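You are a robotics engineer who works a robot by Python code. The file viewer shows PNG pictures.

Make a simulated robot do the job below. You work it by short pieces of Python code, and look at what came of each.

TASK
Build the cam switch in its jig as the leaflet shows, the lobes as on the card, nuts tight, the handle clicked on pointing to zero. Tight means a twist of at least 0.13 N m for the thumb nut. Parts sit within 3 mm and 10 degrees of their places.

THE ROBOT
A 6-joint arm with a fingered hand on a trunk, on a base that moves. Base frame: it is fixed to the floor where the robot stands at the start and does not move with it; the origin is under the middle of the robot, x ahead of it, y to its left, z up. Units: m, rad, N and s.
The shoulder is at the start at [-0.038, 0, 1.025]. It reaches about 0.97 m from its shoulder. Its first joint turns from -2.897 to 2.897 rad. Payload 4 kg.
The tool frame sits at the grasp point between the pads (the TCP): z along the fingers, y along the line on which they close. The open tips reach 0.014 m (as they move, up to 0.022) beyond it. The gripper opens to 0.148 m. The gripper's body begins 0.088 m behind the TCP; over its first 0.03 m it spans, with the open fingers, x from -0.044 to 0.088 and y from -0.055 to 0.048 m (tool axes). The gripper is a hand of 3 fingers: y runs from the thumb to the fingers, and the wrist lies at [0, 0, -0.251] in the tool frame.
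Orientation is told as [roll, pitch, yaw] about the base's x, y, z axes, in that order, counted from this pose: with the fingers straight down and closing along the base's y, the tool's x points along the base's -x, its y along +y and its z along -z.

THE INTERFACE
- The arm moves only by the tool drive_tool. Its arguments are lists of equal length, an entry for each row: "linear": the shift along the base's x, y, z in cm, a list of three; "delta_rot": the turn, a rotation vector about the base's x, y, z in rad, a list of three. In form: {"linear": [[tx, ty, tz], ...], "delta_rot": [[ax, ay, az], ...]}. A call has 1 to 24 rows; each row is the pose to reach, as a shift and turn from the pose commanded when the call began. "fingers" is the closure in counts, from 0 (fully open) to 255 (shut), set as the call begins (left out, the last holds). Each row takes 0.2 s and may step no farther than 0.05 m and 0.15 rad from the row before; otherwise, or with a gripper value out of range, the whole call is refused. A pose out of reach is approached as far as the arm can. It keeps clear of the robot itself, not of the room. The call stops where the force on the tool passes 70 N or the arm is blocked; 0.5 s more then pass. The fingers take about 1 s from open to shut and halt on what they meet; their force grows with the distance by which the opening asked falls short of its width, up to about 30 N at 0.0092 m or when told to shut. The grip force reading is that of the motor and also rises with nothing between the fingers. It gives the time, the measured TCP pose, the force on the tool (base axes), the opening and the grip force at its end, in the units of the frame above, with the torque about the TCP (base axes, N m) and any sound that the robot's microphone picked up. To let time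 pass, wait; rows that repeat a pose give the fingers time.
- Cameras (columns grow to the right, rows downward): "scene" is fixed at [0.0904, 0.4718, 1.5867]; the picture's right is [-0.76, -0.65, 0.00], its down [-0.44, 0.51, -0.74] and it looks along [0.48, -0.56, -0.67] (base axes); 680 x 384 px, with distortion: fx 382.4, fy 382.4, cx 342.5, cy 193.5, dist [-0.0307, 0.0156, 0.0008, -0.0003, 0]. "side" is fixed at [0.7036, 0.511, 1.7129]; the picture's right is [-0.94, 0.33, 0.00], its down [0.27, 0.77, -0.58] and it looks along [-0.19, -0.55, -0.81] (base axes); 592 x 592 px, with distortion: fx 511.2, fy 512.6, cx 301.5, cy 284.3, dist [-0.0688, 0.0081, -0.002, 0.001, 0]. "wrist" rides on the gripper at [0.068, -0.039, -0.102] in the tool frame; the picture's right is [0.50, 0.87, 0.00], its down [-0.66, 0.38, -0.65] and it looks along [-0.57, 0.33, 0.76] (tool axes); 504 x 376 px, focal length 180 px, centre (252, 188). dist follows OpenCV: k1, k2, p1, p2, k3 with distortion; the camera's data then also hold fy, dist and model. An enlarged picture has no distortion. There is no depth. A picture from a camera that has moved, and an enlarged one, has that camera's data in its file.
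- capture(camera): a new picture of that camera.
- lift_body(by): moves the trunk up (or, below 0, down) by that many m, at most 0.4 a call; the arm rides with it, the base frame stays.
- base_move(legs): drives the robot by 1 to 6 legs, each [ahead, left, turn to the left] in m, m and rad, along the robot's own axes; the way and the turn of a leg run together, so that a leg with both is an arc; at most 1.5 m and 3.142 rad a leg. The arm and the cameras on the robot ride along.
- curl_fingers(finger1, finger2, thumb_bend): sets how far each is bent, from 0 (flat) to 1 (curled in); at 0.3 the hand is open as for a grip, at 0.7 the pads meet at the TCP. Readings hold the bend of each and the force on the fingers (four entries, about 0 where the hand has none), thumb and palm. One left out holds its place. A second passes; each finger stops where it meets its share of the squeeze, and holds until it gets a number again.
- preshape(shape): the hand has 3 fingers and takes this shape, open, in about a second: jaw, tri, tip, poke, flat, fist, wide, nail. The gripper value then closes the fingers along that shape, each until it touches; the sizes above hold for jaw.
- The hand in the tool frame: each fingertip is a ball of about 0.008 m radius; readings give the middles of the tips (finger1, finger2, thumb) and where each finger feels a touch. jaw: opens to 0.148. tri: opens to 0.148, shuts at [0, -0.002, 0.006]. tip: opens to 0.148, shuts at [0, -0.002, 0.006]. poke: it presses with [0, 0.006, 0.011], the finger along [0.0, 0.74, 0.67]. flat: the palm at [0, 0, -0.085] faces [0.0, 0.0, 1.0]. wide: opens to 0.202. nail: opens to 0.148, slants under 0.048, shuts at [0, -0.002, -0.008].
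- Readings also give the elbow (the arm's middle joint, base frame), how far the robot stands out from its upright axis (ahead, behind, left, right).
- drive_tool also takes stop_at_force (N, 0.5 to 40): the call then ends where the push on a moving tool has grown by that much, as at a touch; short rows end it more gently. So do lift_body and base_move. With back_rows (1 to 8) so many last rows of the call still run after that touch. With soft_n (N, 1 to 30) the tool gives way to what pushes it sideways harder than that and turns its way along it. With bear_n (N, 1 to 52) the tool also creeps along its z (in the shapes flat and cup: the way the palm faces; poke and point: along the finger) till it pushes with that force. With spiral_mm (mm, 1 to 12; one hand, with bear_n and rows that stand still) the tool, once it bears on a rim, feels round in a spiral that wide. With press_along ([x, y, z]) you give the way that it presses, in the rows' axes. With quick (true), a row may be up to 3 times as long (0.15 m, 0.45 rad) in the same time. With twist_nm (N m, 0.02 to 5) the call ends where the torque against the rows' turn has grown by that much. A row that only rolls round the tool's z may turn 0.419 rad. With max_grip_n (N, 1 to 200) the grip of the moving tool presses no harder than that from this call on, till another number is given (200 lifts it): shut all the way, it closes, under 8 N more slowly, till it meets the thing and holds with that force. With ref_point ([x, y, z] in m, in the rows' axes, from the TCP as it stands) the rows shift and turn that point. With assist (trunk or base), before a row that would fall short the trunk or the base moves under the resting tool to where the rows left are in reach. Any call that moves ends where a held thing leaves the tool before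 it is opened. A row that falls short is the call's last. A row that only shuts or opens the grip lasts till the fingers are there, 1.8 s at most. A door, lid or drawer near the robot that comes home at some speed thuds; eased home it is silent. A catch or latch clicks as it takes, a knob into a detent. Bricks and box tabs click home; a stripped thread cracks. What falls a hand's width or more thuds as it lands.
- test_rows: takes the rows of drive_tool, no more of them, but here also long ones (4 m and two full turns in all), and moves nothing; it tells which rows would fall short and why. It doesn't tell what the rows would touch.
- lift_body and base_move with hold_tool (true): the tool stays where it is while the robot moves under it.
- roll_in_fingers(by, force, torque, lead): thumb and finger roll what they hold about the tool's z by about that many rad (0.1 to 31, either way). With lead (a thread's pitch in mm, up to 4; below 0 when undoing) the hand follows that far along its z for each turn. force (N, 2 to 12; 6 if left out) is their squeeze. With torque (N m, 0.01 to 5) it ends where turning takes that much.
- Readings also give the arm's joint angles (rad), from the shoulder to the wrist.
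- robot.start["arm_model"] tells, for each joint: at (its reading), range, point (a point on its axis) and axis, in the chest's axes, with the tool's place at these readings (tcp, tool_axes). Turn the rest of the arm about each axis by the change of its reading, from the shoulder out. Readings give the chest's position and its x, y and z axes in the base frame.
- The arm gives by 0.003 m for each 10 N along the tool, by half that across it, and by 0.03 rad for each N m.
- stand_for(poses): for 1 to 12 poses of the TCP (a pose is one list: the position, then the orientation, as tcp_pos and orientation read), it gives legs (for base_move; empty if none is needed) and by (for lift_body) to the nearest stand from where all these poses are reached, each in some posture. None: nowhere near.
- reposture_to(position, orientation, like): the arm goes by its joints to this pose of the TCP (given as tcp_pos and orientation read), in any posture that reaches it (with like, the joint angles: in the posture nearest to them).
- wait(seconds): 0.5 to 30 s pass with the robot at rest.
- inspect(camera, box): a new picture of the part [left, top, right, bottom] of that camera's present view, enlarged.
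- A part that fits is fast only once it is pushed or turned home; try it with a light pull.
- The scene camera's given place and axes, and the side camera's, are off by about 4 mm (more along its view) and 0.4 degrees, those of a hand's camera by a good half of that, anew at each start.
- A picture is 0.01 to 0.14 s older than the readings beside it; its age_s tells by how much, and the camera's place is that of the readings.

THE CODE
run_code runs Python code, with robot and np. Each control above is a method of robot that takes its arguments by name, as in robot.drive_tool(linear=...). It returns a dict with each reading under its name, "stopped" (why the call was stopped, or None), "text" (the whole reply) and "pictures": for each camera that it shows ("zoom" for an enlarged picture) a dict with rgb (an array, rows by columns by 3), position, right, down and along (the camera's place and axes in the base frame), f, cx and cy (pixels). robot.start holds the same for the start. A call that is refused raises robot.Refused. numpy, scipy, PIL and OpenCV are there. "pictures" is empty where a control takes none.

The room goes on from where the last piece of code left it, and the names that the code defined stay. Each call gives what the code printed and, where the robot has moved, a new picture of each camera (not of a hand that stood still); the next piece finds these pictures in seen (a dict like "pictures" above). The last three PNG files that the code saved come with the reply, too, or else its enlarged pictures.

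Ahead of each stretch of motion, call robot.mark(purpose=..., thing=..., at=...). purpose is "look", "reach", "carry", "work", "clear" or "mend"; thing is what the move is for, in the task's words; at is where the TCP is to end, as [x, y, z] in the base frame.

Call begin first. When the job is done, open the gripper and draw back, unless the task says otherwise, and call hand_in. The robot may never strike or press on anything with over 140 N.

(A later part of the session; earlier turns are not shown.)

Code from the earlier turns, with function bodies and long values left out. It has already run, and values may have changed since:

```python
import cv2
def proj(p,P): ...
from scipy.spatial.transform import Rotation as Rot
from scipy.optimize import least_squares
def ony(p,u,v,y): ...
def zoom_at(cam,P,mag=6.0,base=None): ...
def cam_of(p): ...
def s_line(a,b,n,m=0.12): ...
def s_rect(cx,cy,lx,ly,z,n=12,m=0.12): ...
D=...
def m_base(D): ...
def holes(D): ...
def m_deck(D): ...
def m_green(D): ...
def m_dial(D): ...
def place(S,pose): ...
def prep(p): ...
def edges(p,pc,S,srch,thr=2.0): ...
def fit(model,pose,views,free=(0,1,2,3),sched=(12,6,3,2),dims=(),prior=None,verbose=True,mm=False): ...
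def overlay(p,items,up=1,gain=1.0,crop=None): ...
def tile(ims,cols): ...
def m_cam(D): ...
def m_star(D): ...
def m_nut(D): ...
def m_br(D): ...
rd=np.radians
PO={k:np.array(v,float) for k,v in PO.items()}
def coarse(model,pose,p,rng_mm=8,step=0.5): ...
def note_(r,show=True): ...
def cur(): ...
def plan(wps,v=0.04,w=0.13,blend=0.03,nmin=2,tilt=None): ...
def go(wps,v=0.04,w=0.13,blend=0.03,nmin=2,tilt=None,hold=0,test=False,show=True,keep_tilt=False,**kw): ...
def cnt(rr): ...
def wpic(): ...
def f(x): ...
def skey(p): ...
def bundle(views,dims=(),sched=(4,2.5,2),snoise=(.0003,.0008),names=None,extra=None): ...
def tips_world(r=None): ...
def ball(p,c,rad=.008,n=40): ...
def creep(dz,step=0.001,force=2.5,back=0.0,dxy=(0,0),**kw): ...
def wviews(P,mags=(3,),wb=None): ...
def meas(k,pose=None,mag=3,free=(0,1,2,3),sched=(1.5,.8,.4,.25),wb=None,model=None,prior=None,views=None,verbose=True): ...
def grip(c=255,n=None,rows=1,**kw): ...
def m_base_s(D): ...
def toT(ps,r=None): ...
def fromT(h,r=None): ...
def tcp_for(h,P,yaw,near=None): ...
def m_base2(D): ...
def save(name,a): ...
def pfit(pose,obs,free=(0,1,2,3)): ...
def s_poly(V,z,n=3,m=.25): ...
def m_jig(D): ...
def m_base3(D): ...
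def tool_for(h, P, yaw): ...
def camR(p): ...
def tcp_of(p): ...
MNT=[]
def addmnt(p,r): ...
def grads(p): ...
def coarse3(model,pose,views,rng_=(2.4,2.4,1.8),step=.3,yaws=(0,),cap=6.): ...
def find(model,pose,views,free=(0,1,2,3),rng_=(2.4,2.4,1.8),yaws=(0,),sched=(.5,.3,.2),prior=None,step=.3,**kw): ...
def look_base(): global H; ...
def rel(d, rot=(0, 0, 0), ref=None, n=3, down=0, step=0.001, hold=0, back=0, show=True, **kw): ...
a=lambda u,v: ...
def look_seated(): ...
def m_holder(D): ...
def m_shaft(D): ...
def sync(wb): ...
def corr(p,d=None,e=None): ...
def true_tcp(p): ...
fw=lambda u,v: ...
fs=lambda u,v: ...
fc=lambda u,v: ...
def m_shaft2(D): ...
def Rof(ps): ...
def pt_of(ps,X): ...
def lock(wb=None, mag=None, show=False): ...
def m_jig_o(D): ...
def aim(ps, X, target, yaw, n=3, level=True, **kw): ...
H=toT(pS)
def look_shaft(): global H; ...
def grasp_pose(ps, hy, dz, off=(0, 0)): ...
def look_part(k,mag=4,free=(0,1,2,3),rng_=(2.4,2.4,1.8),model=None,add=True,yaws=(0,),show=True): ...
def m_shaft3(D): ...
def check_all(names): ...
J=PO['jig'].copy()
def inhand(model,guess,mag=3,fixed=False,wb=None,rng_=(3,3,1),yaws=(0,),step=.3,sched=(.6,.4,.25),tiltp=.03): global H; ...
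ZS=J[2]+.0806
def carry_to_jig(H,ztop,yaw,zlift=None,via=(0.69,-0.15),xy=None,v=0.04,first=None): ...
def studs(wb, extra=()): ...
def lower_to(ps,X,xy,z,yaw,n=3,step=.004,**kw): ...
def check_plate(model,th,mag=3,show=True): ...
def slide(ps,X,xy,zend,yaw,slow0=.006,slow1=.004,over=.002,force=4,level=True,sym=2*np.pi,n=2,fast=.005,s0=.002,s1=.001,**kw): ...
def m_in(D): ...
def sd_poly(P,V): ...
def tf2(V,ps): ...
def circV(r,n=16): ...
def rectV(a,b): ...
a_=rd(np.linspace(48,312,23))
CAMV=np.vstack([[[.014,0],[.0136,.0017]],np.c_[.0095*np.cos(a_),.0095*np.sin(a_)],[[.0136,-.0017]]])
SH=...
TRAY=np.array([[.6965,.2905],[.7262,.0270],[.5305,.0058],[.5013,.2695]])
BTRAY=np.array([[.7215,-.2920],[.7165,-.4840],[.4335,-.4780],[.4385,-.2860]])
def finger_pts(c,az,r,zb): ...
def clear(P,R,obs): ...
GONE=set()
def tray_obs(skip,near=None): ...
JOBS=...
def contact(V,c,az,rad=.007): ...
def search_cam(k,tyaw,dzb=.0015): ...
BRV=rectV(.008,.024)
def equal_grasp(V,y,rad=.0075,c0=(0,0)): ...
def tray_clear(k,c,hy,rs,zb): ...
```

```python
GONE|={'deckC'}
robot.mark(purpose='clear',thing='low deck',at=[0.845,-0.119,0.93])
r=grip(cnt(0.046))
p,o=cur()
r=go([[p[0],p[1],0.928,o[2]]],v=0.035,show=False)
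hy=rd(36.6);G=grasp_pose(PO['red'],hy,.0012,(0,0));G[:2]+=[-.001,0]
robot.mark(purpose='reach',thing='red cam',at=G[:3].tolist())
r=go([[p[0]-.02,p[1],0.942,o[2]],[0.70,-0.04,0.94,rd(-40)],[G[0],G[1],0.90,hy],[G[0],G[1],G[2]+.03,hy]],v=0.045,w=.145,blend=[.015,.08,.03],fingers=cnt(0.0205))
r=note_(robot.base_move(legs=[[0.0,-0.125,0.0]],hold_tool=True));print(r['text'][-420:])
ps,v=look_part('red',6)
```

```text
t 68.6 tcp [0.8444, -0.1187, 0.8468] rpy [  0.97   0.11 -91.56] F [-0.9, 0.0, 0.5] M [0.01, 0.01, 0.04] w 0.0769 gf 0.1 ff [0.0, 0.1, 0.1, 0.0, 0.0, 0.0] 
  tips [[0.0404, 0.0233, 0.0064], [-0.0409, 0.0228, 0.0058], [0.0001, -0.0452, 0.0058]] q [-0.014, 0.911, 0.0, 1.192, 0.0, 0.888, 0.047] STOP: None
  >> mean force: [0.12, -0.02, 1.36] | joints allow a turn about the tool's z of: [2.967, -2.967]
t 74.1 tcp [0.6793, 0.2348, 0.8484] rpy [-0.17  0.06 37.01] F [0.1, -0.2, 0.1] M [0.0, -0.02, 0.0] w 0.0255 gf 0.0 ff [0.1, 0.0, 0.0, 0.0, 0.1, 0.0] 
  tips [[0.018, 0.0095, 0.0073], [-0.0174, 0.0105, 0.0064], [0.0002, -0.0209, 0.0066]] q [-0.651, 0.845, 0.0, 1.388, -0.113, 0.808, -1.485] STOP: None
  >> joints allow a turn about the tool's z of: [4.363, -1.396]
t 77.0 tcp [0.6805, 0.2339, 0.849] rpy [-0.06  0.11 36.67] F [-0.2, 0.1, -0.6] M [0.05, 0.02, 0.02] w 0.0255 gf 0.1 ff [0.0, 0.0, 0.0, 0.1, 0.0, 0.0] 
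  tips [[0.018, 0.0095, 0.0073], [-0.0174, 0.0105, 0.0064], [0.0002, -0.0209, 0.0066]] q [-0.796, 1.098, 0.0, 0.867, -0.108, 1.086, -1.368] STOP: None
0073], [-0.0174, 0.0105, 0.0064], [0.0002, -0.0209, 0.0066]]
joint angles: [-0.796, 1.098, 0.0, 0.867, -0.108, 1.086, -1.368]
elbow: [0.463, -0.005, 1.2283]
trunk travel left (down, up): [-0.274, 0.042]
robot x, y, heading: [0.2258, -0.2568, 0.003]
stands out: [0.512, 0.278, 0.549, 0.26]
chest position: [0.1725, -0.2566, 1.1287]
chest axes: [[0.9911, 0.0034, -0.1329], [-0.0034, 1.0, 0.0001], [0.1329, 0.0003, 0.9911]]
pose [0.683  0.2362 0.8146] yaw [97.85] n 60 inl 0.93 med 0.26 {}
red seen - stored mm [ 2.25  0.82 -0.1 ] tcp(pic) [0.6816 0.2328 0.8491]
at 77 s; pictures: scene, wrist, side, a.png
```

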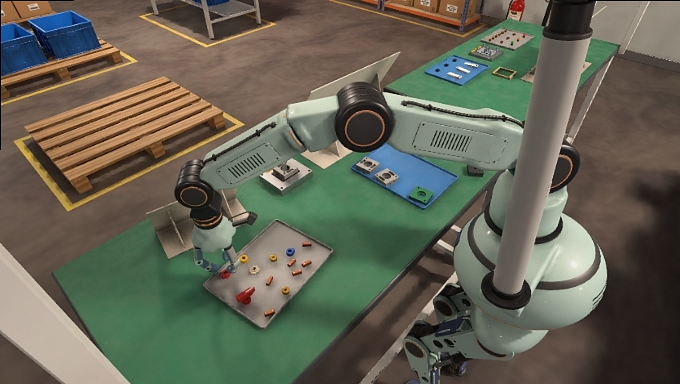

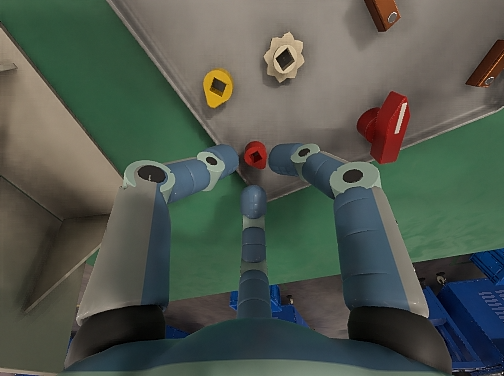

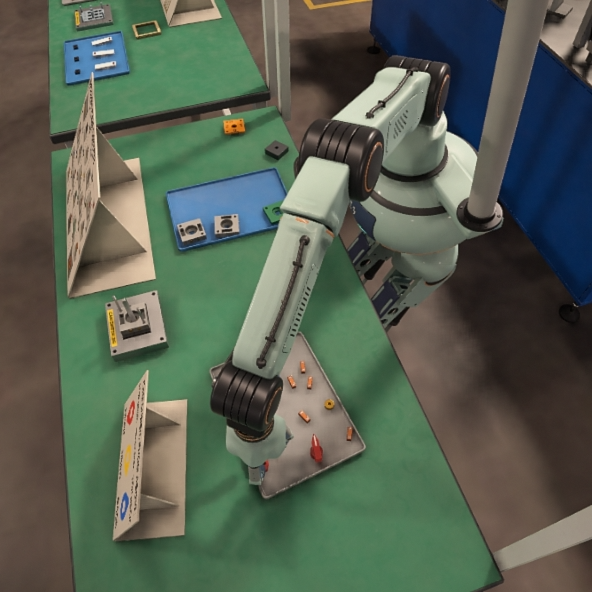

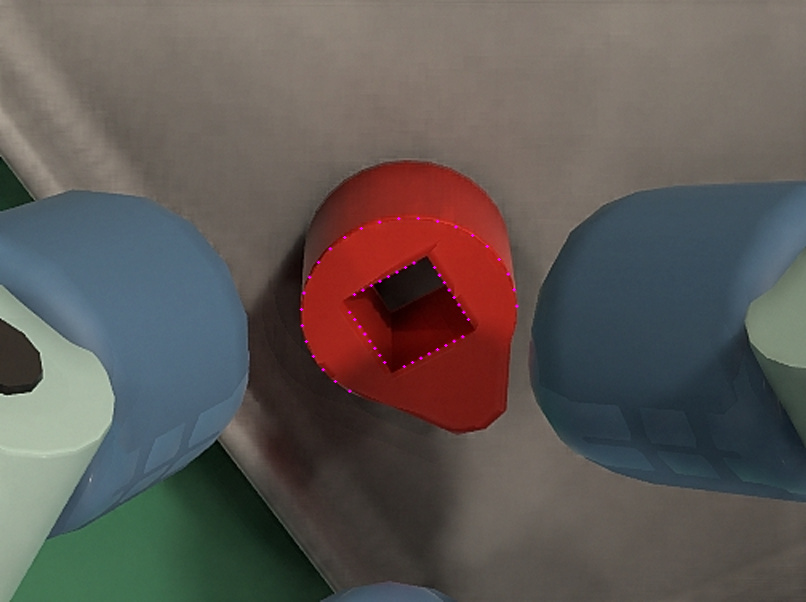

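```python
print((np.array(MNT)*1e3).round(1)[4:])
wb=wpic();pstar=zoom_at('wrist',PO['star'][:3],6,wb);phan=zoom_at('wrist',PO['handle'][:3]-[0,0,.012],4,wb);pyel=zoom_at('wrist',PO['yellow'][:3],6,wb);pnut=zoom_at('wrist',PO['br5'][:3],6,wb)
save('b.png',tile([cv2.resize(p['rgb'],None,fx=1.6,fy=1.6) for p in (pstar,phan,pyel,pnut)],2))
GC=np.array([.0011,-.001])
hy=rd(36.6);G=grasp_pose(ps,hy,.0012,GC);G[:2]+=[-.0008,0]
r=go([[G[0],G[1],G[2]+.014,hy],G],v=0.009,blend=.004)
r=grip(255,5)
ps,vs=inhand(m_cam,ps,6,rng_=(2.4,2.4,.6),yaws=range(-12,13,4),tiltp=.01);save('a.png',overlay(vs[0],[place(m_cam(D),ps)],1.6,1.5))
```

```text
[[-6.730e+01 -4.040e+01  1.019e+02  6.000e-01  9.000e-01 -1.100e+00]
 [-6.680e+01 -4.010e+01  1.026e+02 -1.200e+00  1.800e+00 -3.000e-01]
 [-6.630e+01 -3.680e+01  1.021e+02 -1.100e+00  2.800e+00 -9.000e-01]
 [-6.660e+01 -3.970e+01  1.023e+02 -4.000e-01  3.000e-01 -4.000e-01]
 [-6.730e+01 -3.940e+01  1.019e+02  2.100e+00 -1.000e+00 -1.000e-01]
 [-6.750e+01 -4.160e+01  1.016e+02  2.000e-01 -1.300e+00  1.700e+00]]
t 78.5 tcp [0.6786, 0.2377, 0.8194] rpy [-0.06  0.11 36.67] F [-0.1, 0.4, 0.5] M [-0.02, -0.03, 0.0] w 0.0255 gf 0.0 ff [0.0, 0.0, 0.1, 0.1, 0.0, 0.1] 
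  tips [[0.018, 0.0095, 0.0073], [-0.0174, 0.0105, 0.0064], [0.0002, -0.0209, 0.0066]] q [-0.796, 1.155, 0.0, 0.84, -0.11, 1.058, -1.363] STOP: None
  >> joints allow a turn about the tool's z of: [4.363, -1.571]
t 79.4 tcp [0.6786, 0.2377, 0.8196] rpy [-0.06  0.   36.67] F [0.8, 0.5, 0.1] M [-0.02, -0.02, 0.01] w 0.0162 gf 5.7 ff [4.1, 3.4, 0.0, 0.0, 3.8, 0.0] 
  tips [[0.0137, 0.0084, 0.0051], [-0.0132, 0.0082, 0.0058], [0.0001, -0.0148, 0.0065]] q [-0.796, 1.155, 0.0, 0.84, -0.11, 1.058, -1.363] STOP: None
  >> mean force: [-0.02, 0.28, 0.19] | touch: [[0.0084, 0.0054, 0.0066], [-0.0075, 0.0077, 0.0059], [0.001, -0.0091, 0.0064]] | joints allow a turn about the tool's z of: [4.363, -1.571]
pose [0.6798 0.2344 0.8161] yaw [ 1.0264e+02 -5.0000e-02 -5.0000e-02] n 57 inl 0.88 med 0.39 {}
in hand mm [-0.1  -1.45 -3.75] [-0.14  0.09 65.89]
at 79 s; pictures: scene, wrist, side, b.png, a.png
```

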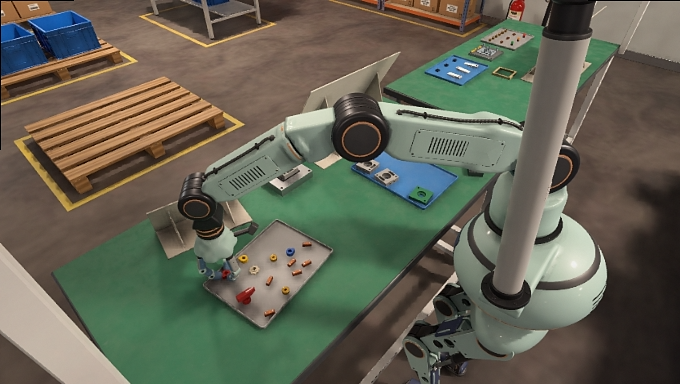

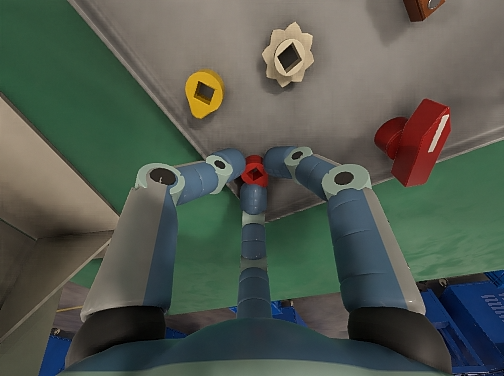

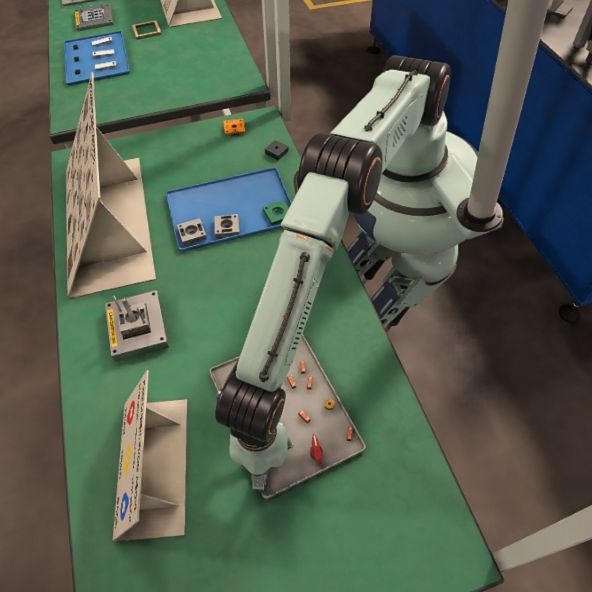

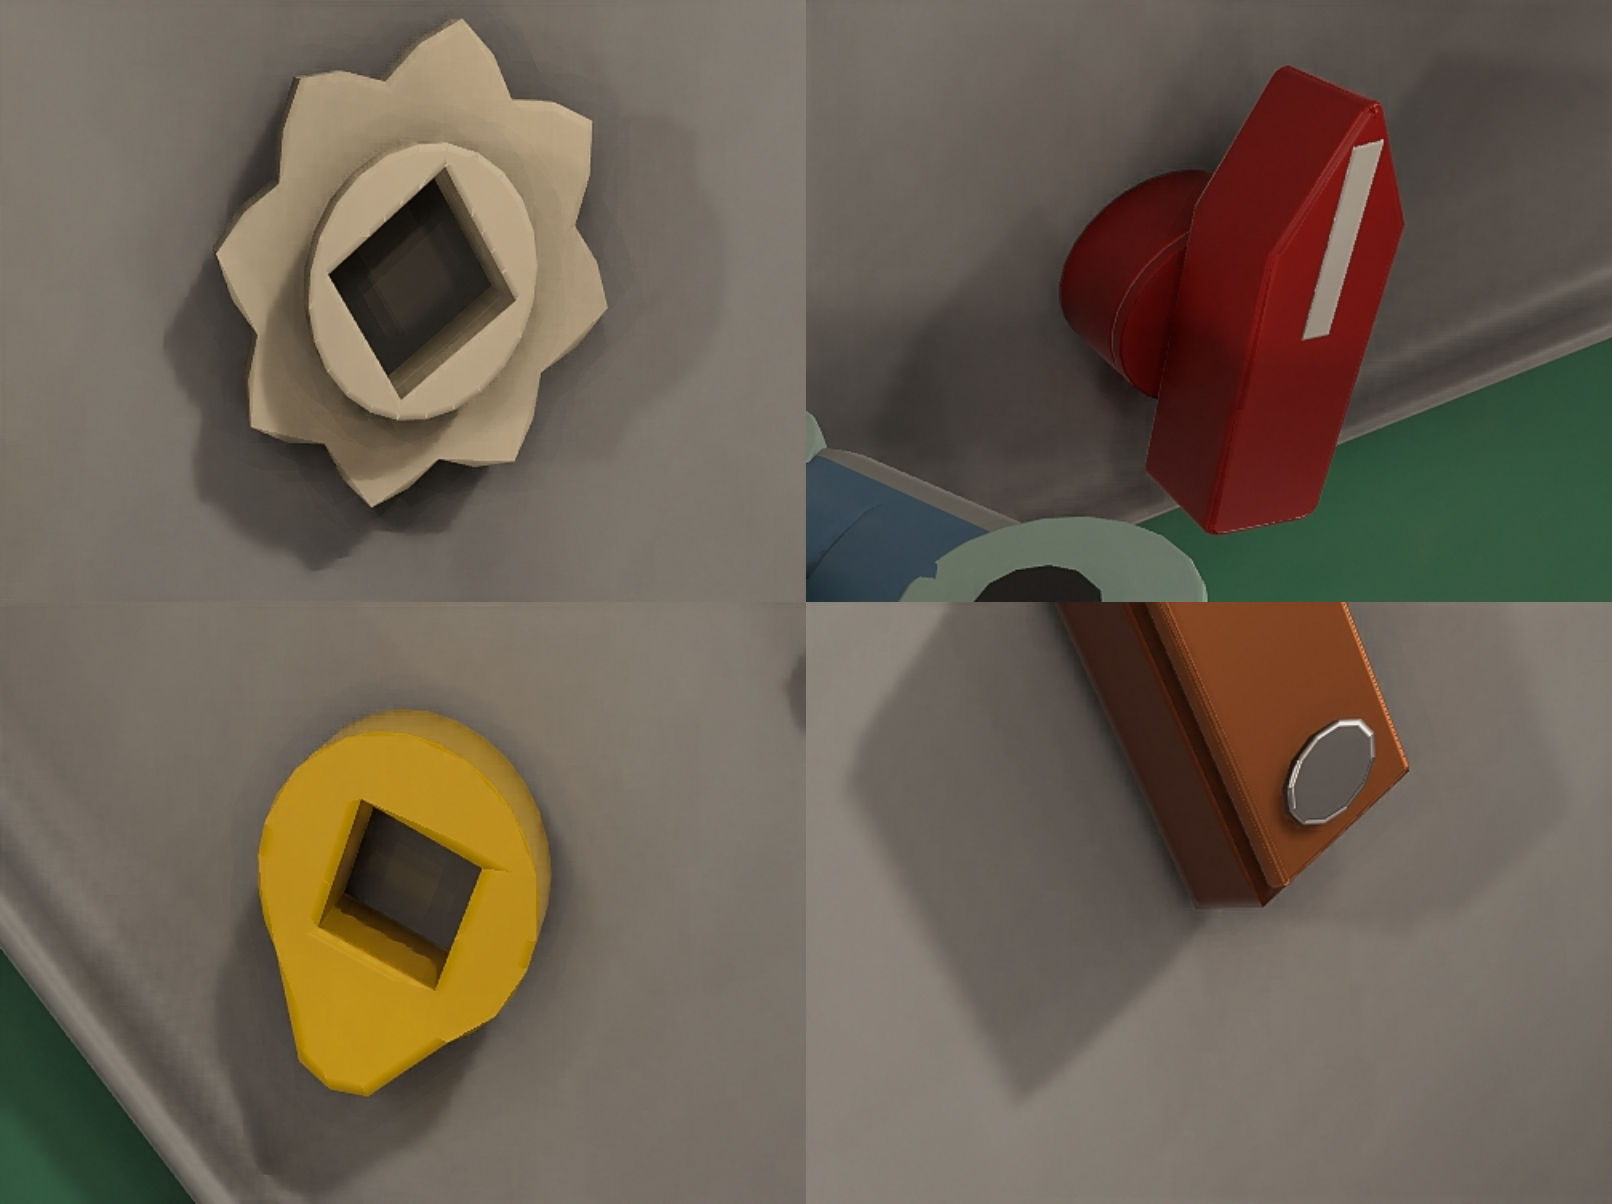

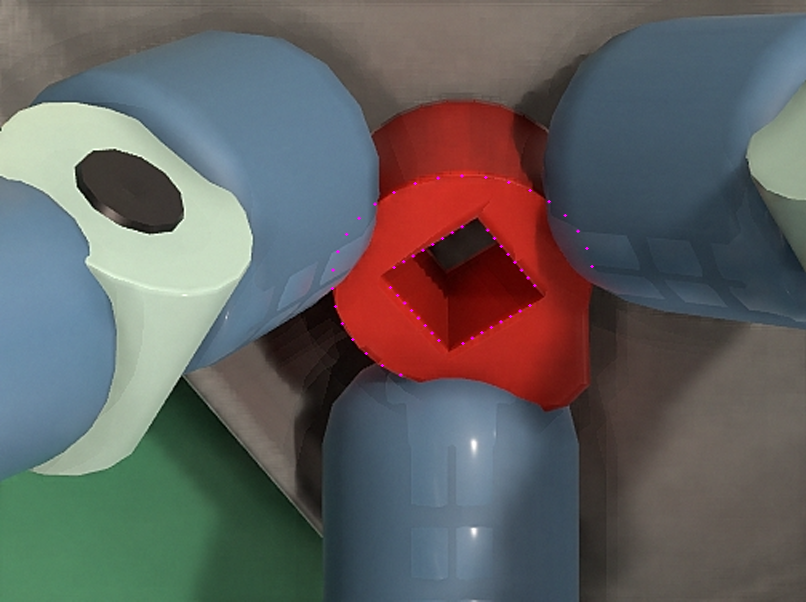

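```python
p,o=cur();d=np.array([np.cos(rd(186.6)),np.sin(rd(186.6))])*.020
robot.mark(purpose='work',thing='red cam, slide it off the tray rim for a grip that clears the studs',at=[p[0]+d[0],p[1]+d[1],p[2]])
L=[[d[0]*u*100,d[1]*u*100,h] for u,h in ((.1,.08),(.35,.1),(.65,.1),(.9,.08),(1,0))]
r=note_(robot.drive_tool(linear=L,delta_rot=[[0,0,0]]*5),False)
r=grip(cnt(0.0215))
dy=(ps[3]+rd(-75))-(o[2]+rd(30));print(np.degrees(dy))
robot.mark(purpose='reach',thing='red cam',at=[p[0]+d[0],p[1]+d[1],p[2]])
r=rel([0,0,0],[0,0,dy],n=4)
PO['red']=np.r_[ps[:2]+d,.8147,ps[3]]
ps,v=look_part('red',6,rng_=(3,3,1.2),yaws=(-6,-3,0,3,6))
t=tcp_of(v);print('in hand',toT(ps,t)[0]*1e3,np.degrees(toT(ps,t)[1].as_euler('xyz')))
```

```text
t 82.0 tcp [0.6598, 0.2341, 0.8203] rpy [-0.06  0.   36.67] F [1.3, 0.5, -0.3] M [0.0, 0.0, -0.02] w 0.0275 gf 0.0 ff [0.2, 0.1, 0.0, 0.0, 0.0, 0.0] 
  tips [[0.0185, 0.0113, 0.0056], [-0.0188, 0.0114, 0.0062], [-0.0003, -0.0223, 0.0057]] q [-0.815, 1.1, 0.0, 0.963, -0.117, 0.991, -1.335] STOP: None
  >> mean force: [0.06, 0.1, 0.26] | joints allow a turn about the tool's z of: [4.363, -1.571]
-39.03266272113069
t 83.3 tcp [0.6597, 0.2341, 0.8203] rpy [-0.17  0.   -2.52] F [0.1, 0.8, 1.4] M [-0.03, 0.01, 0.01] w 0.0274 gf 0.1 ff [0.1, 0.0, 0.0, 0.0, 0.0, 0.1] 
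  tips [[0.0185, 0.0113, 0.0056], [-0.0188, 0.0114, 0.0062], [-0.0003, -0.0223, 0.0057]] q [-0.815, 1.1, 0.0, 0.963, -0.119, 0.991, -0.648] STOP: None
  >> joints allow a turn about the tool's z of: [3.665, -2.269]
pose [0.6592 0.2322 0.8155] yaw [102.63] n 60 inl 0.75 med 0.77 {}
red seen - stored mm [-0.8   0.11  0.81] tcp(pic) [0.6596 0.2344 0.8195]
in hand [-0.38274616 -2.12034639 -4.02360874] [-8.89241934e-02 -1.20038778e-01  1.05156141e+02]
at 83 s; pictures: scene, wrist, side, a.png
```

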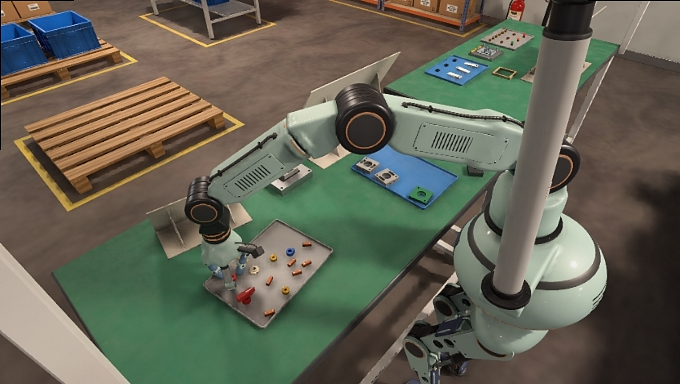

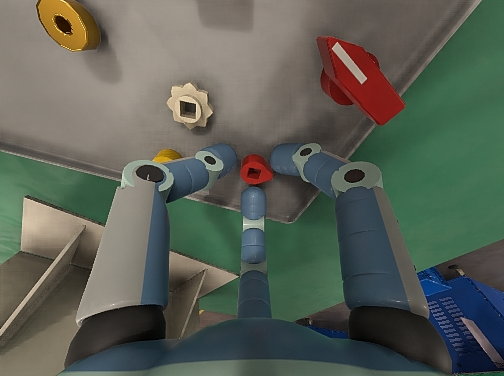

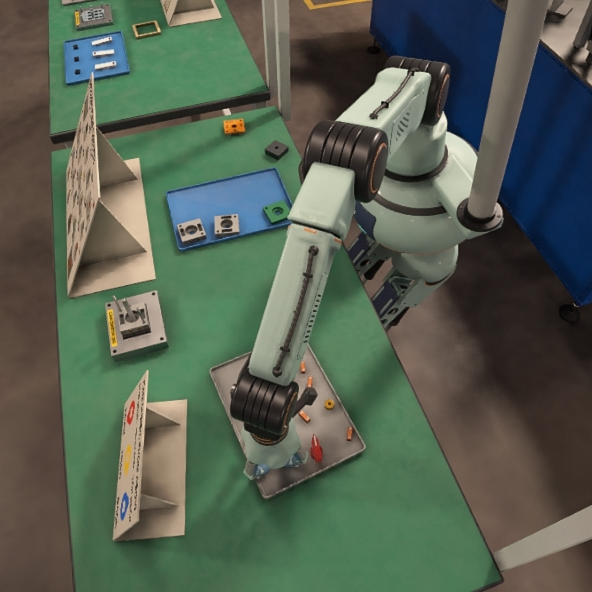

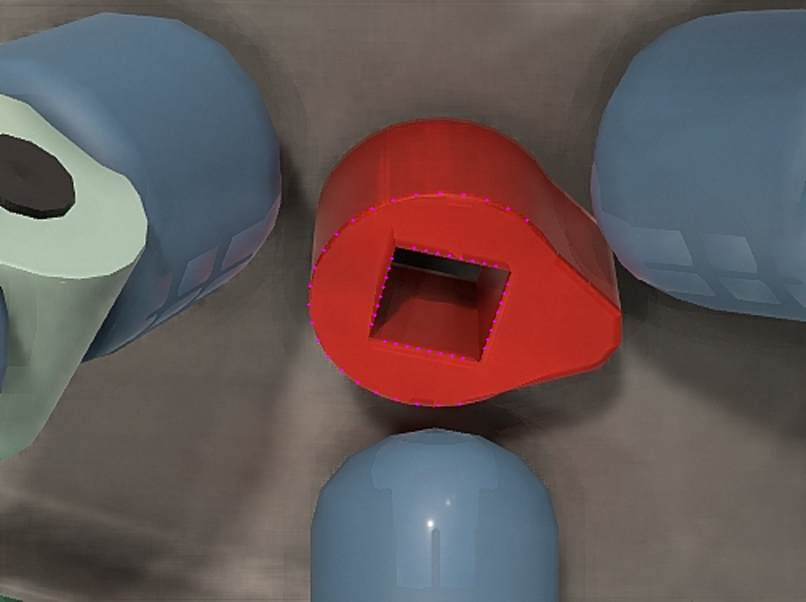

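```python
r=grip(255,8)
ps,vs=inhand(m_cam,ps,6,rng_=(2.4,2.4,.6),yaws=range(-9,10,3),tiltp=.01)
robot.mark(purpose='carry',thing='red cam onto the shaft, lobe to the front',at=[float(J[0]),float(J[1]),float(J[2]+.034)])
r=carry_to_jig(H,ZS+.011+.004,J[3],via=(0.74,-0.05),v=.04)
wb,pj=lock()
ps,vs=inhand(m_cam,fromT(H),6,fixed=True,wb=wb,rng_=(1.5,1.5,1),yaws=(-4,-2,0,2,4),tiltp=.02)
def look_shaft_top(wb=None,zlow=None,extra=None,guess=None):
    # shaft pivots about its foot in the jig; fit top xy and yaw
    zl=zlow if zlow is not None else J[2]+.019
    def model(D):
        h=.004;return np.vstack([s_rect(0,0,D['st'],D['st'],0,5,.2),s_rect(0,0,.008,.008,-D['sc'],4,.15)]+[s_line([sx*h,sy*h,-.005],[sx*h,sy*h,zl-ZS],20,0) for sx in(1,-1) for sy in(1,-1)])
    vs=[zoom_at('side',[J[0],J[1],.885]),zoom_at('scene',[J[0],J[1],.885])]
    if wb is not None: vs.append(zoom_at('wrist',[J[0],J[1],(ZS+zl)/2+.012],5,wb))
    def pose(x): return np.array([J[0]+x[0],J[1]+x[1],ZS,J[3]+x[2],-x[1]/.095,x[0]/.095])
    best=(-1,)
    for dx in np.arange(-.003,.0031,.0003):
        for dy in np.arange(-.003,.0031,.0003):
            S=place(model(D),pose([dx,dy,0]));sc=0
            for p in vs:
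                pc=corr(p);G=grads(p);uv=proj(pc,S[:,:3]);t=proj(pc,S[:,:3]+1e-4*S[:,3:])-uv;t/=np.linalg.norm(t,axis=1)[:,None];h,w=G.shape[:2]
                A=G[np.clip(uv[:,1].astype(int),0,h-1),np.clip(uv[:,0].astype(int),0,w-1)];gt=A[:,0]*t[:,0]**2+2*A[:,1]*t[:,0]*t[:,1]+A[:,2]*t[:,1]**2;gn=A[:,0]+A[:,2]-gt
                sc+=np.tanh(np.clip(np.sqrt(np.maximum(gn,0))-np.sqrt(np.maximum(gt,0)),0,None)/6).sum()
            if sc>best[0]: best=(sc,[dx,dy,0.])
    x=np.array(best[1])
    for sr in (3,2):
        S=place(model(D),pose(x));E=[edges(p,corr(p),S,sr) for p in vs]
        def f(x):
            S=place(model(D),pose(x));return np.concatenate([(((proj(corr(p),S[:,:3])-e)*n).sum(1)/.4)[ok] for p,(e,n,ok) in zip(vs,E)])
        x=least_squares(f,x,loss='cauchy',x_scale=1e-3).x
    print('shaft top - jig mm',(x[:2]*1e3).round(2),'yaw',np.degrees(x[2]).round(2));return pose(x),[overlay(p,[place(model(D),pose(x))],1.2,1.4)[:600] for p in vs]
pS,ims=look_shaft_top(wb)
print('cam bottom - shaft top',((pt_of(ps,[0,0,-.011])-pS[:3])*1e3).round(2),np.degrees(ps[3]-pS[3]).round(2))
save('a.png',tile([overlay(p,[place(m_cam(D),ps)],1.2,1.4)[:600] for p in vs]+ims,3))
```

```text
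t 84.4 tcp [0.6597, 0.234, 0.8202] rpy [-0.06  0.   -2.29] F [0.2, -0.4, 0.3] M [0.0, 0.01, 0.01] w 0.0158 gf 7.8 ff [7.0, 7.4, 0.1, 0.0, 6.9, 0.1] 
  tips [[0.0126, 0.0068, 0.0055], [-0.0137, 0.0077, 0.006], [-0.0003, -0.0143, 0.0047]] q [-0.815, 1.1, 0.0, 0.963, -0.117, 0.991, -0.651] STOP: None
  >> mean force: [0.16, 0.26, 0.74] | touch: [[0.0073, 0.0052, 0.006], [-0.0088, 0.0052, 0.0055], [0.0002, -0.0089, 0.0042]] | joints allow a turn about the tool's z of: [3.665, -2.269]
pose [0.6615 0.2318 0.8163] yaw [100.3   -1.1    2.08] n 56 inl 0.82 med 0.44 {}
in hand mm [ 1.47 -1.61 -3.51] [  2.2    0.63 102.77]
t 88.5 tcp [0.8485, -0.1173, 0.924] rpy [   0.11   -0.17 -104.16] F [-0.2, 0.0, -0.3] M [0.01, 0.02, 0.03] w 0.0158 gf 8.1 ff [7.1, 7.7, 0.1, 0.0, 6.0, 0.0] 
  tips [[0.0112, 0.0071, 0.0067], [-0.0137, 0.0077, 0.006], [-0.0003, -0.0143, 0.0047]] q [-0.213, 0.862, 0.0, 1.047, -0.033, 1.101, 0.478] STOP: None
  >> touch: [[0.0066, 0.0055, 0.0058], [-0.0096, 0.0047, 0.0057], [0.0003, -0.0093, 0.0053]] | joints allow a turn about the tool's z of: [2.443, -3.491]
lock [ 0.93 -0.24 -0.89 -0.1   0.12  1.24] n 106 / 144
pose [ 0.8485 -0.1195  0.9207] yaw [-3.17 -0.24  1.36] n 123 inl 0.79 med 0.78 {}
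in hand mm [ 1.92 -1.27 -3.9 ] [ -0.21   1.48 101.04]
shaft top - jig mm [ 0.17 -0.13] yaw -0.63
cam bottom - shaft top [1.95 0.17 3.41] -1.07
at 88 s; pictures: scene, wrist, side, a.png
```

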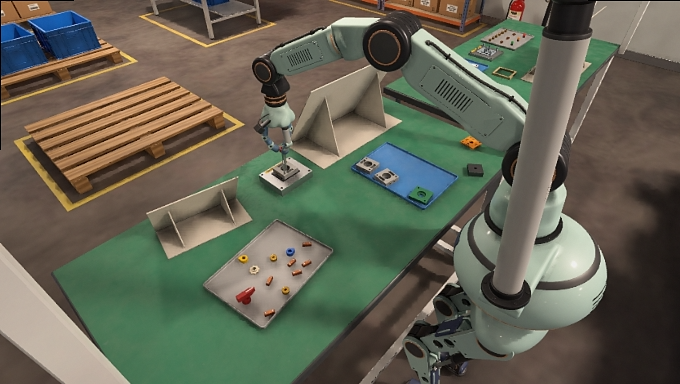

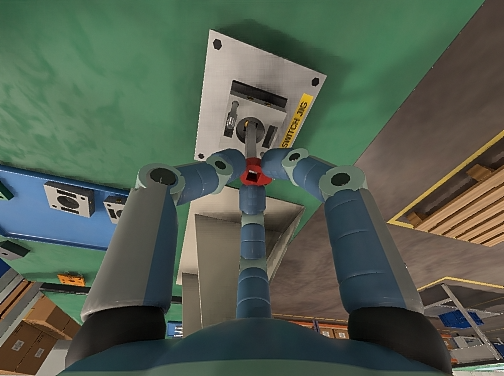

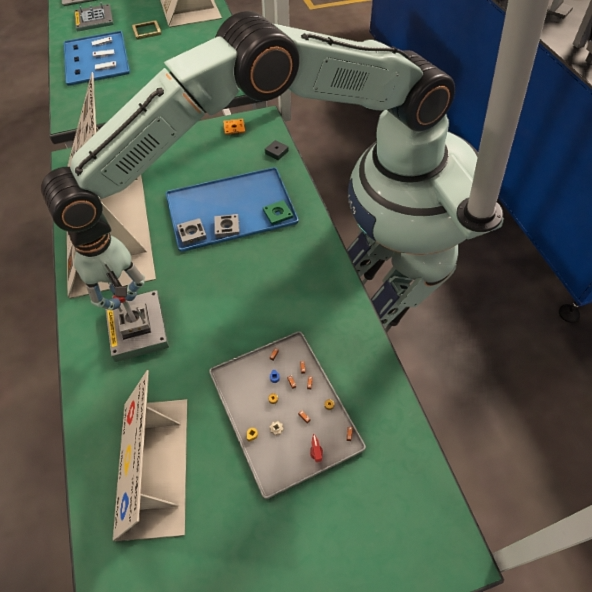

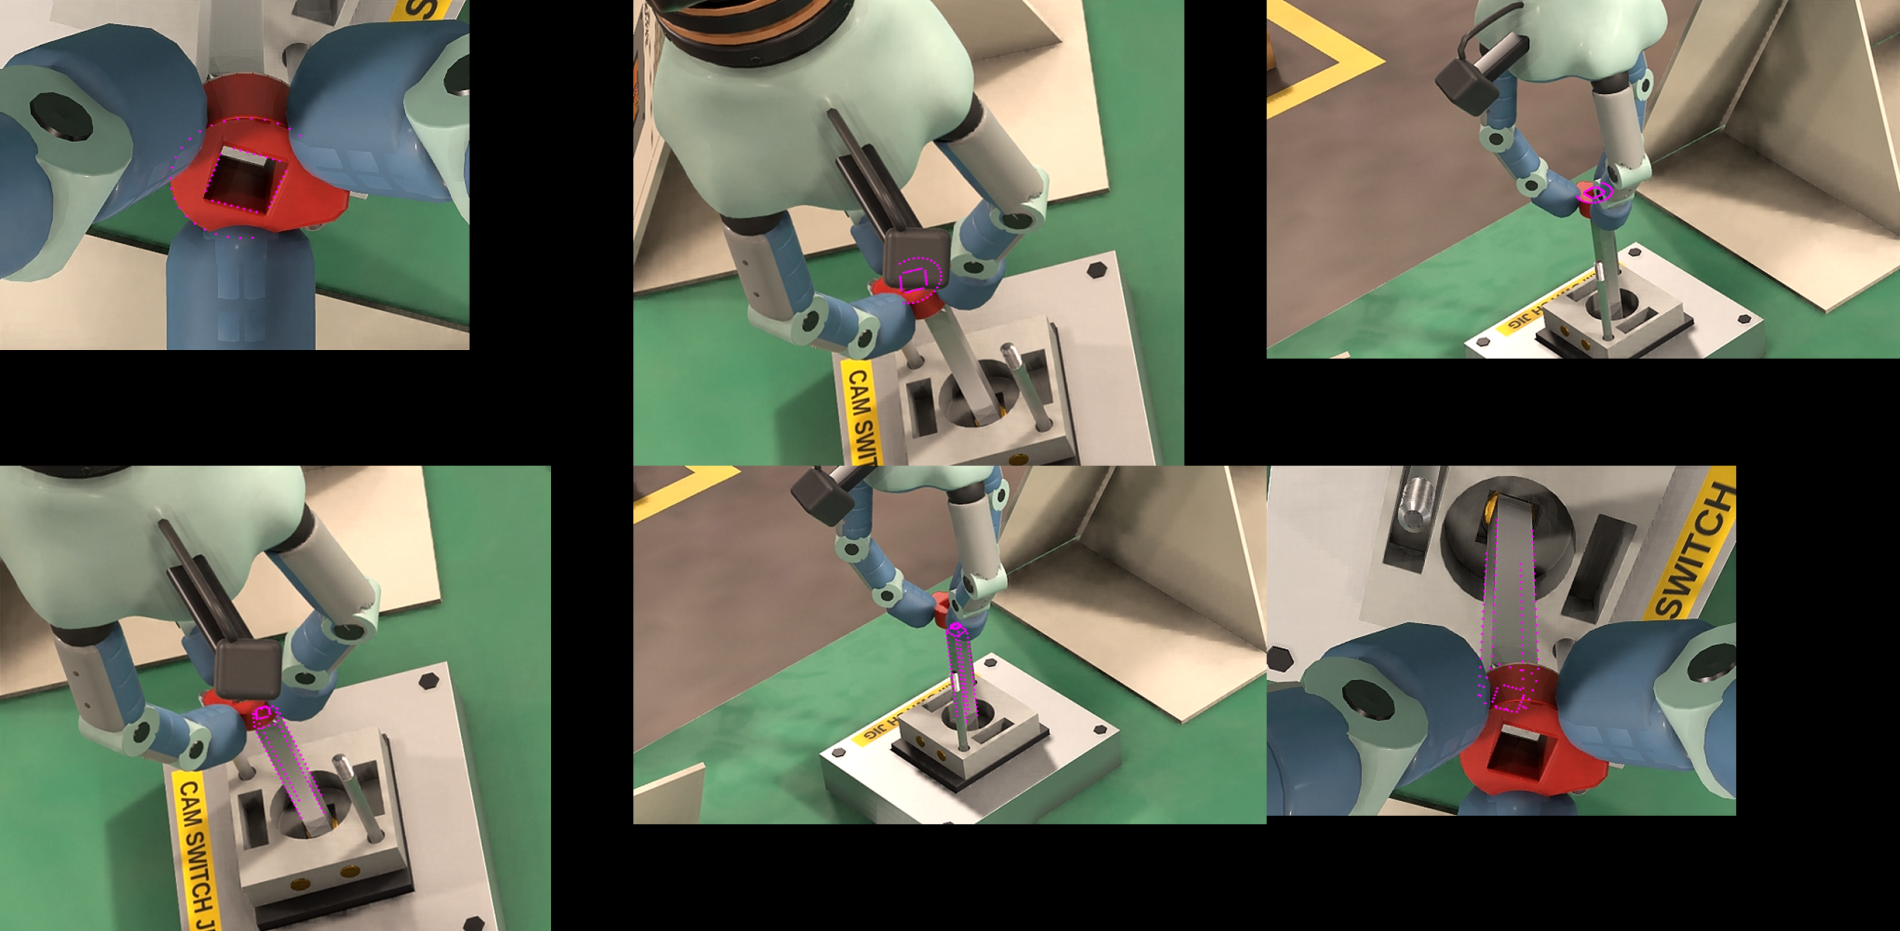

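```python
ZD={1:J[2]+.019,2:J[2]+.034,3:J[2]+.049}
ps2=ps.copy();ps2[4:]*=.5
r=slide(ps2,[0,0,-.011],pS[:2],ZD[1]-.001,pS[3],slow0=.009,slow1=.003,over=.002,force=3,sym=np.pi/2)
wb,pj=lock()
ps,vs=inhand(m_cam,fromT(H),6,fixed=True,wb=wb,rng_=(1.5,1.5,1),yaws=(-4,-2,0,2,4),tiltp=.02)
print('cam top - deck top',((ps[:3]-np.r_[J[:2],ZD[1]])*1e3).round(2))
save('a.png',tile([overlay(p,[place(m_cam(D),ps)],1.2,1.4)[:600] for p in vs],3))
```

```text
shift mm [-2.08 -0.19  0.  ] turn [ 0.12 -0.68  1.07] down 66.0
t 93.5 tcp [0.8466, -0.1187, 0.86] rpy [   0.92    0.11 -103.25] F [0.0, 0.3, 0.2] M [0.0, 0.01, -0.04] w 0.017 gf 8.1 ff [7.8, 7.3, 0.1, 0.0, 7.1, 0.0] 
  tips [[0.0117, 0.0076, 0.0052], [-0.0144, 0.0082, 0.0052], [-0.0003, -0.0143, 0.0047]] q [-0.211, 0.939, 0.0, 1.094, -0.038, 0.965, 0.468] STOP: stopped in row 23: the force on the tool changed by as much as was asked; the commanded pose now lies on the row's line, as far along as the tool got
  >> touch: [[0.0076, 0.0052, 0.0049], [-0.0091, 0.0053, 0.0051], [-0.0004, -0.0094, 0.0063]] | joints allow a turn about the tool's z of: [2.443, -3.491] | stopped in row 23: the force on the tool changed by as much as was asked; the commanded pose now lies on the row's line, as far along as the tool got
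lock [ 1.16 -0.74 -0.59 -0.06 -0.03 -1.04] n 112 / 144
pose [ 0.8468 -0.1211  0.8551] yaw [-2.15 -0.46  0.53] n 85 inl 0.72 med 0.94 {}
in hand mm [ 2.79 -0.53 -4.8 ] [ -0.45   1.23 101.25]
cam top - deck top [ 0.62 -1.55 10.36]
at 94 s; pictures: scene, wrist, side, a.png
```

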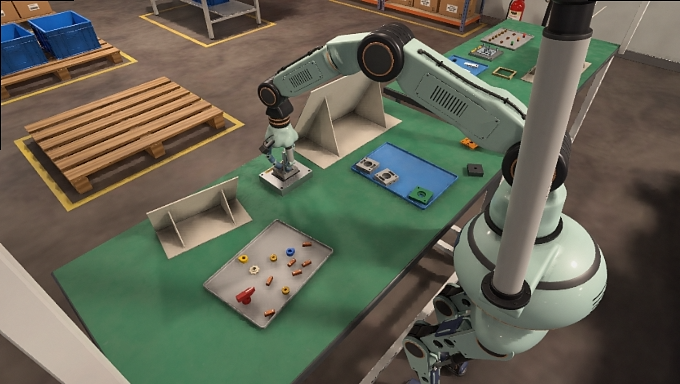

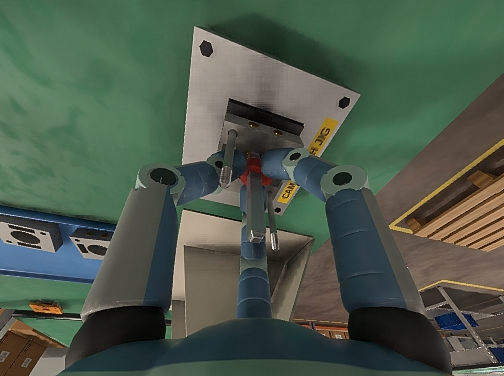

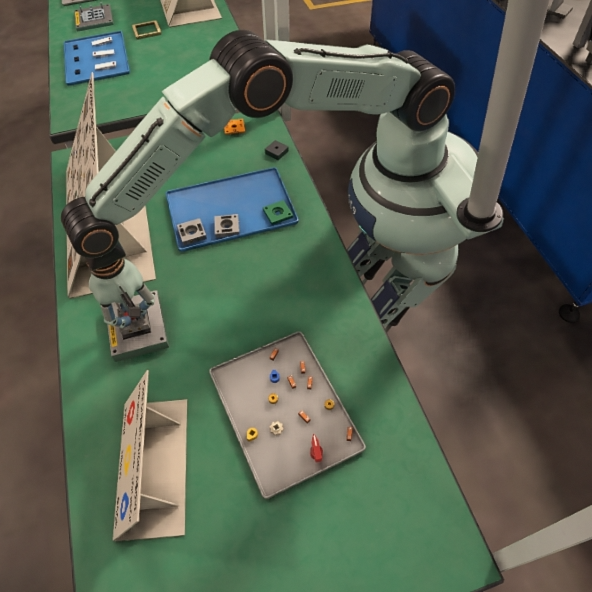

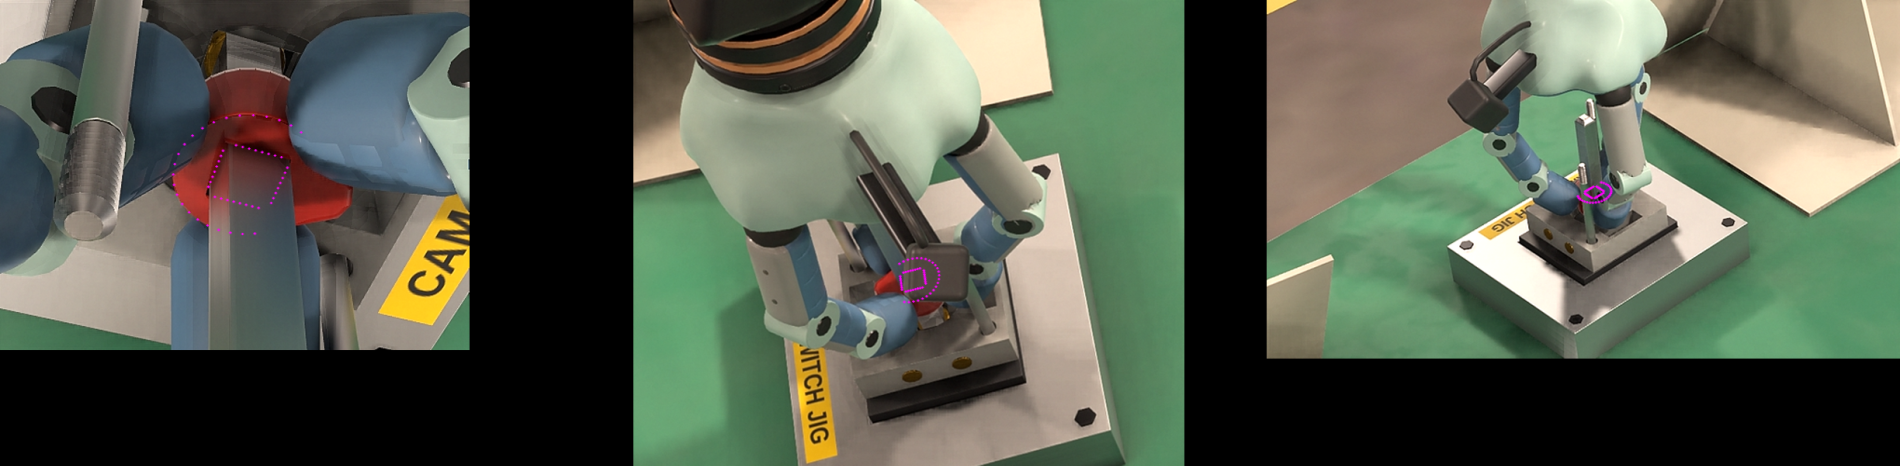

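```python
r=grip(cnt(0.0215))
def show_top(z,mag=4.5):
    wb=wpic();vs=[zoom_at('wrist',[J[0],J[1],z],mag,wb),zoom_at('side',[J[0],J[1],z]),zoom_at('scene',[J[0],J[1],z])]
    f_=lambda p,c:np.clip(cv2.resize(p['rgb'][c[0]:c[1],c[2]:c[3]],None,fx=c[4],fy=c[4],interpolation=cv2.INTER_CUBIC)*1.4,0,255)
    save('a.png',tile([f_(vs[0],(0,376,0,504,1.25)),f_(vs[1],(170,420,150,440,2.1)),f_(vs[2],(100,290,220,460,2.5))],3));return vs
vs=show_top(ZD[1])
```

```text
t 94.5 tcp [0.8466, -0.1187, 0.86] rpy [   0.92    0.11 -103.25] F [0.6, -0.4, 1.3] M [-0.04, 0.02, 0.03] w 0.0259 gf 0.1 ff [0.1, 0.2, 0.0, 0.0, 0.0, 0.0] 
  tips [[0.0156, 0.0086, 0.0058], [-0.0172, 0.01, 0.0051], [0.0005, -0.0203, 0.0051]] q [-0.211, 0.939, 0.0, 1.094, -0.04, 0.965, 0.468] STOP: None
  >> mean force: [-0.05, 0.14, 0.73] | joints allow a turn about the tool's z of: [2.443, -3.491]
at 95 s; pictures: scene, wrist, side, a.png
```

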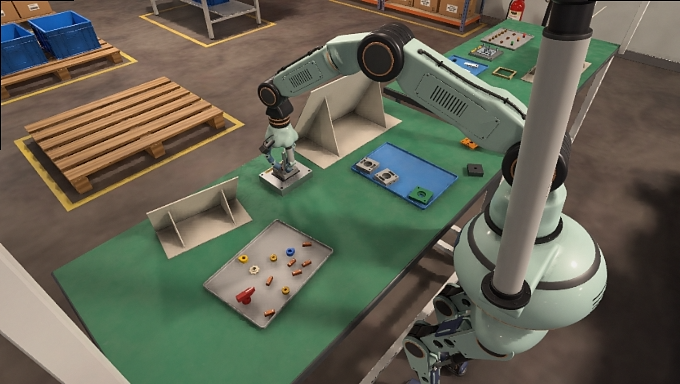

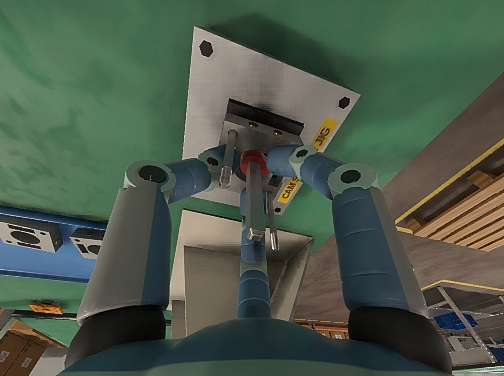

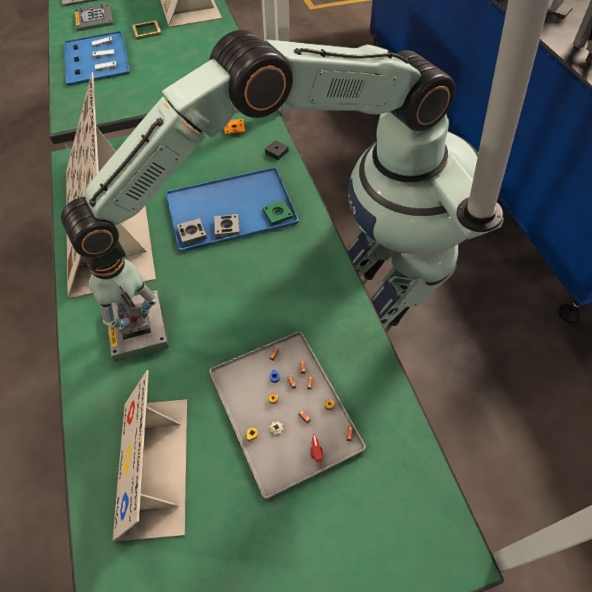

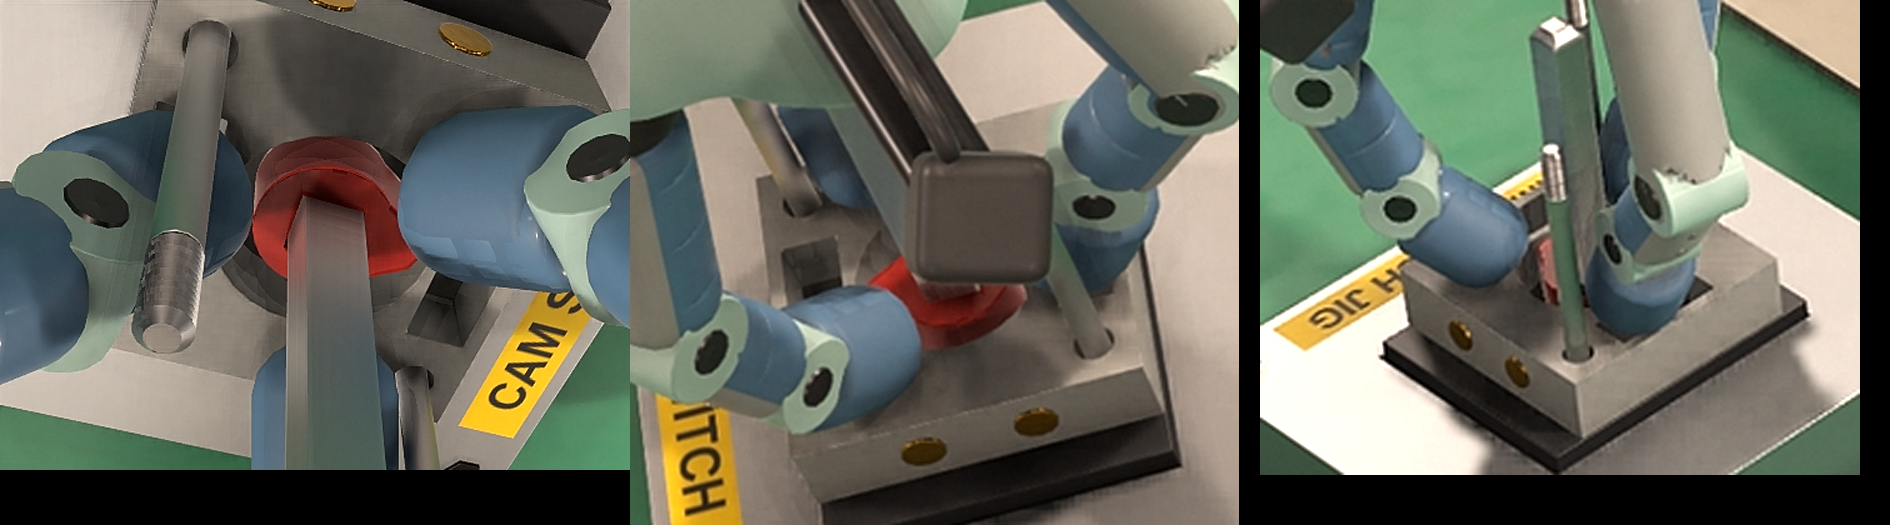

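```python
robot.mark(purpose='clear',thing='red cam',at=[0.846,-0.119,0.93])
r=rel([0,0,.006],n=3,hold=1)
vs=show_top(ZD[1])
```

```text
t 95.6 tcp [0.8448, -0.1164, 0.8649] rpy [   0.92    0.11 -103.25] F [0.3, 0.0, -0.4] M [0.03, 0.0, 0.0] w 0.0292 gf 0.1 ff [0.0, 0.0, 0.1, 0.0, 0.1, 0.1] 
  tips [[0.0187, 0.0109, 0.0054], [-0.0182, 0.0108, 0.0057], [-0.0005, -0.0222, 0.0048]] q [-0.211, 0.929, 0.0, 1.096, -0.04, 0.974, 0.468] STOP: None
  >> joints allow a turn about the tool's z of: [2.443, -3.316]
at 96 s; pictures: scene, wrist, side, a.png
```

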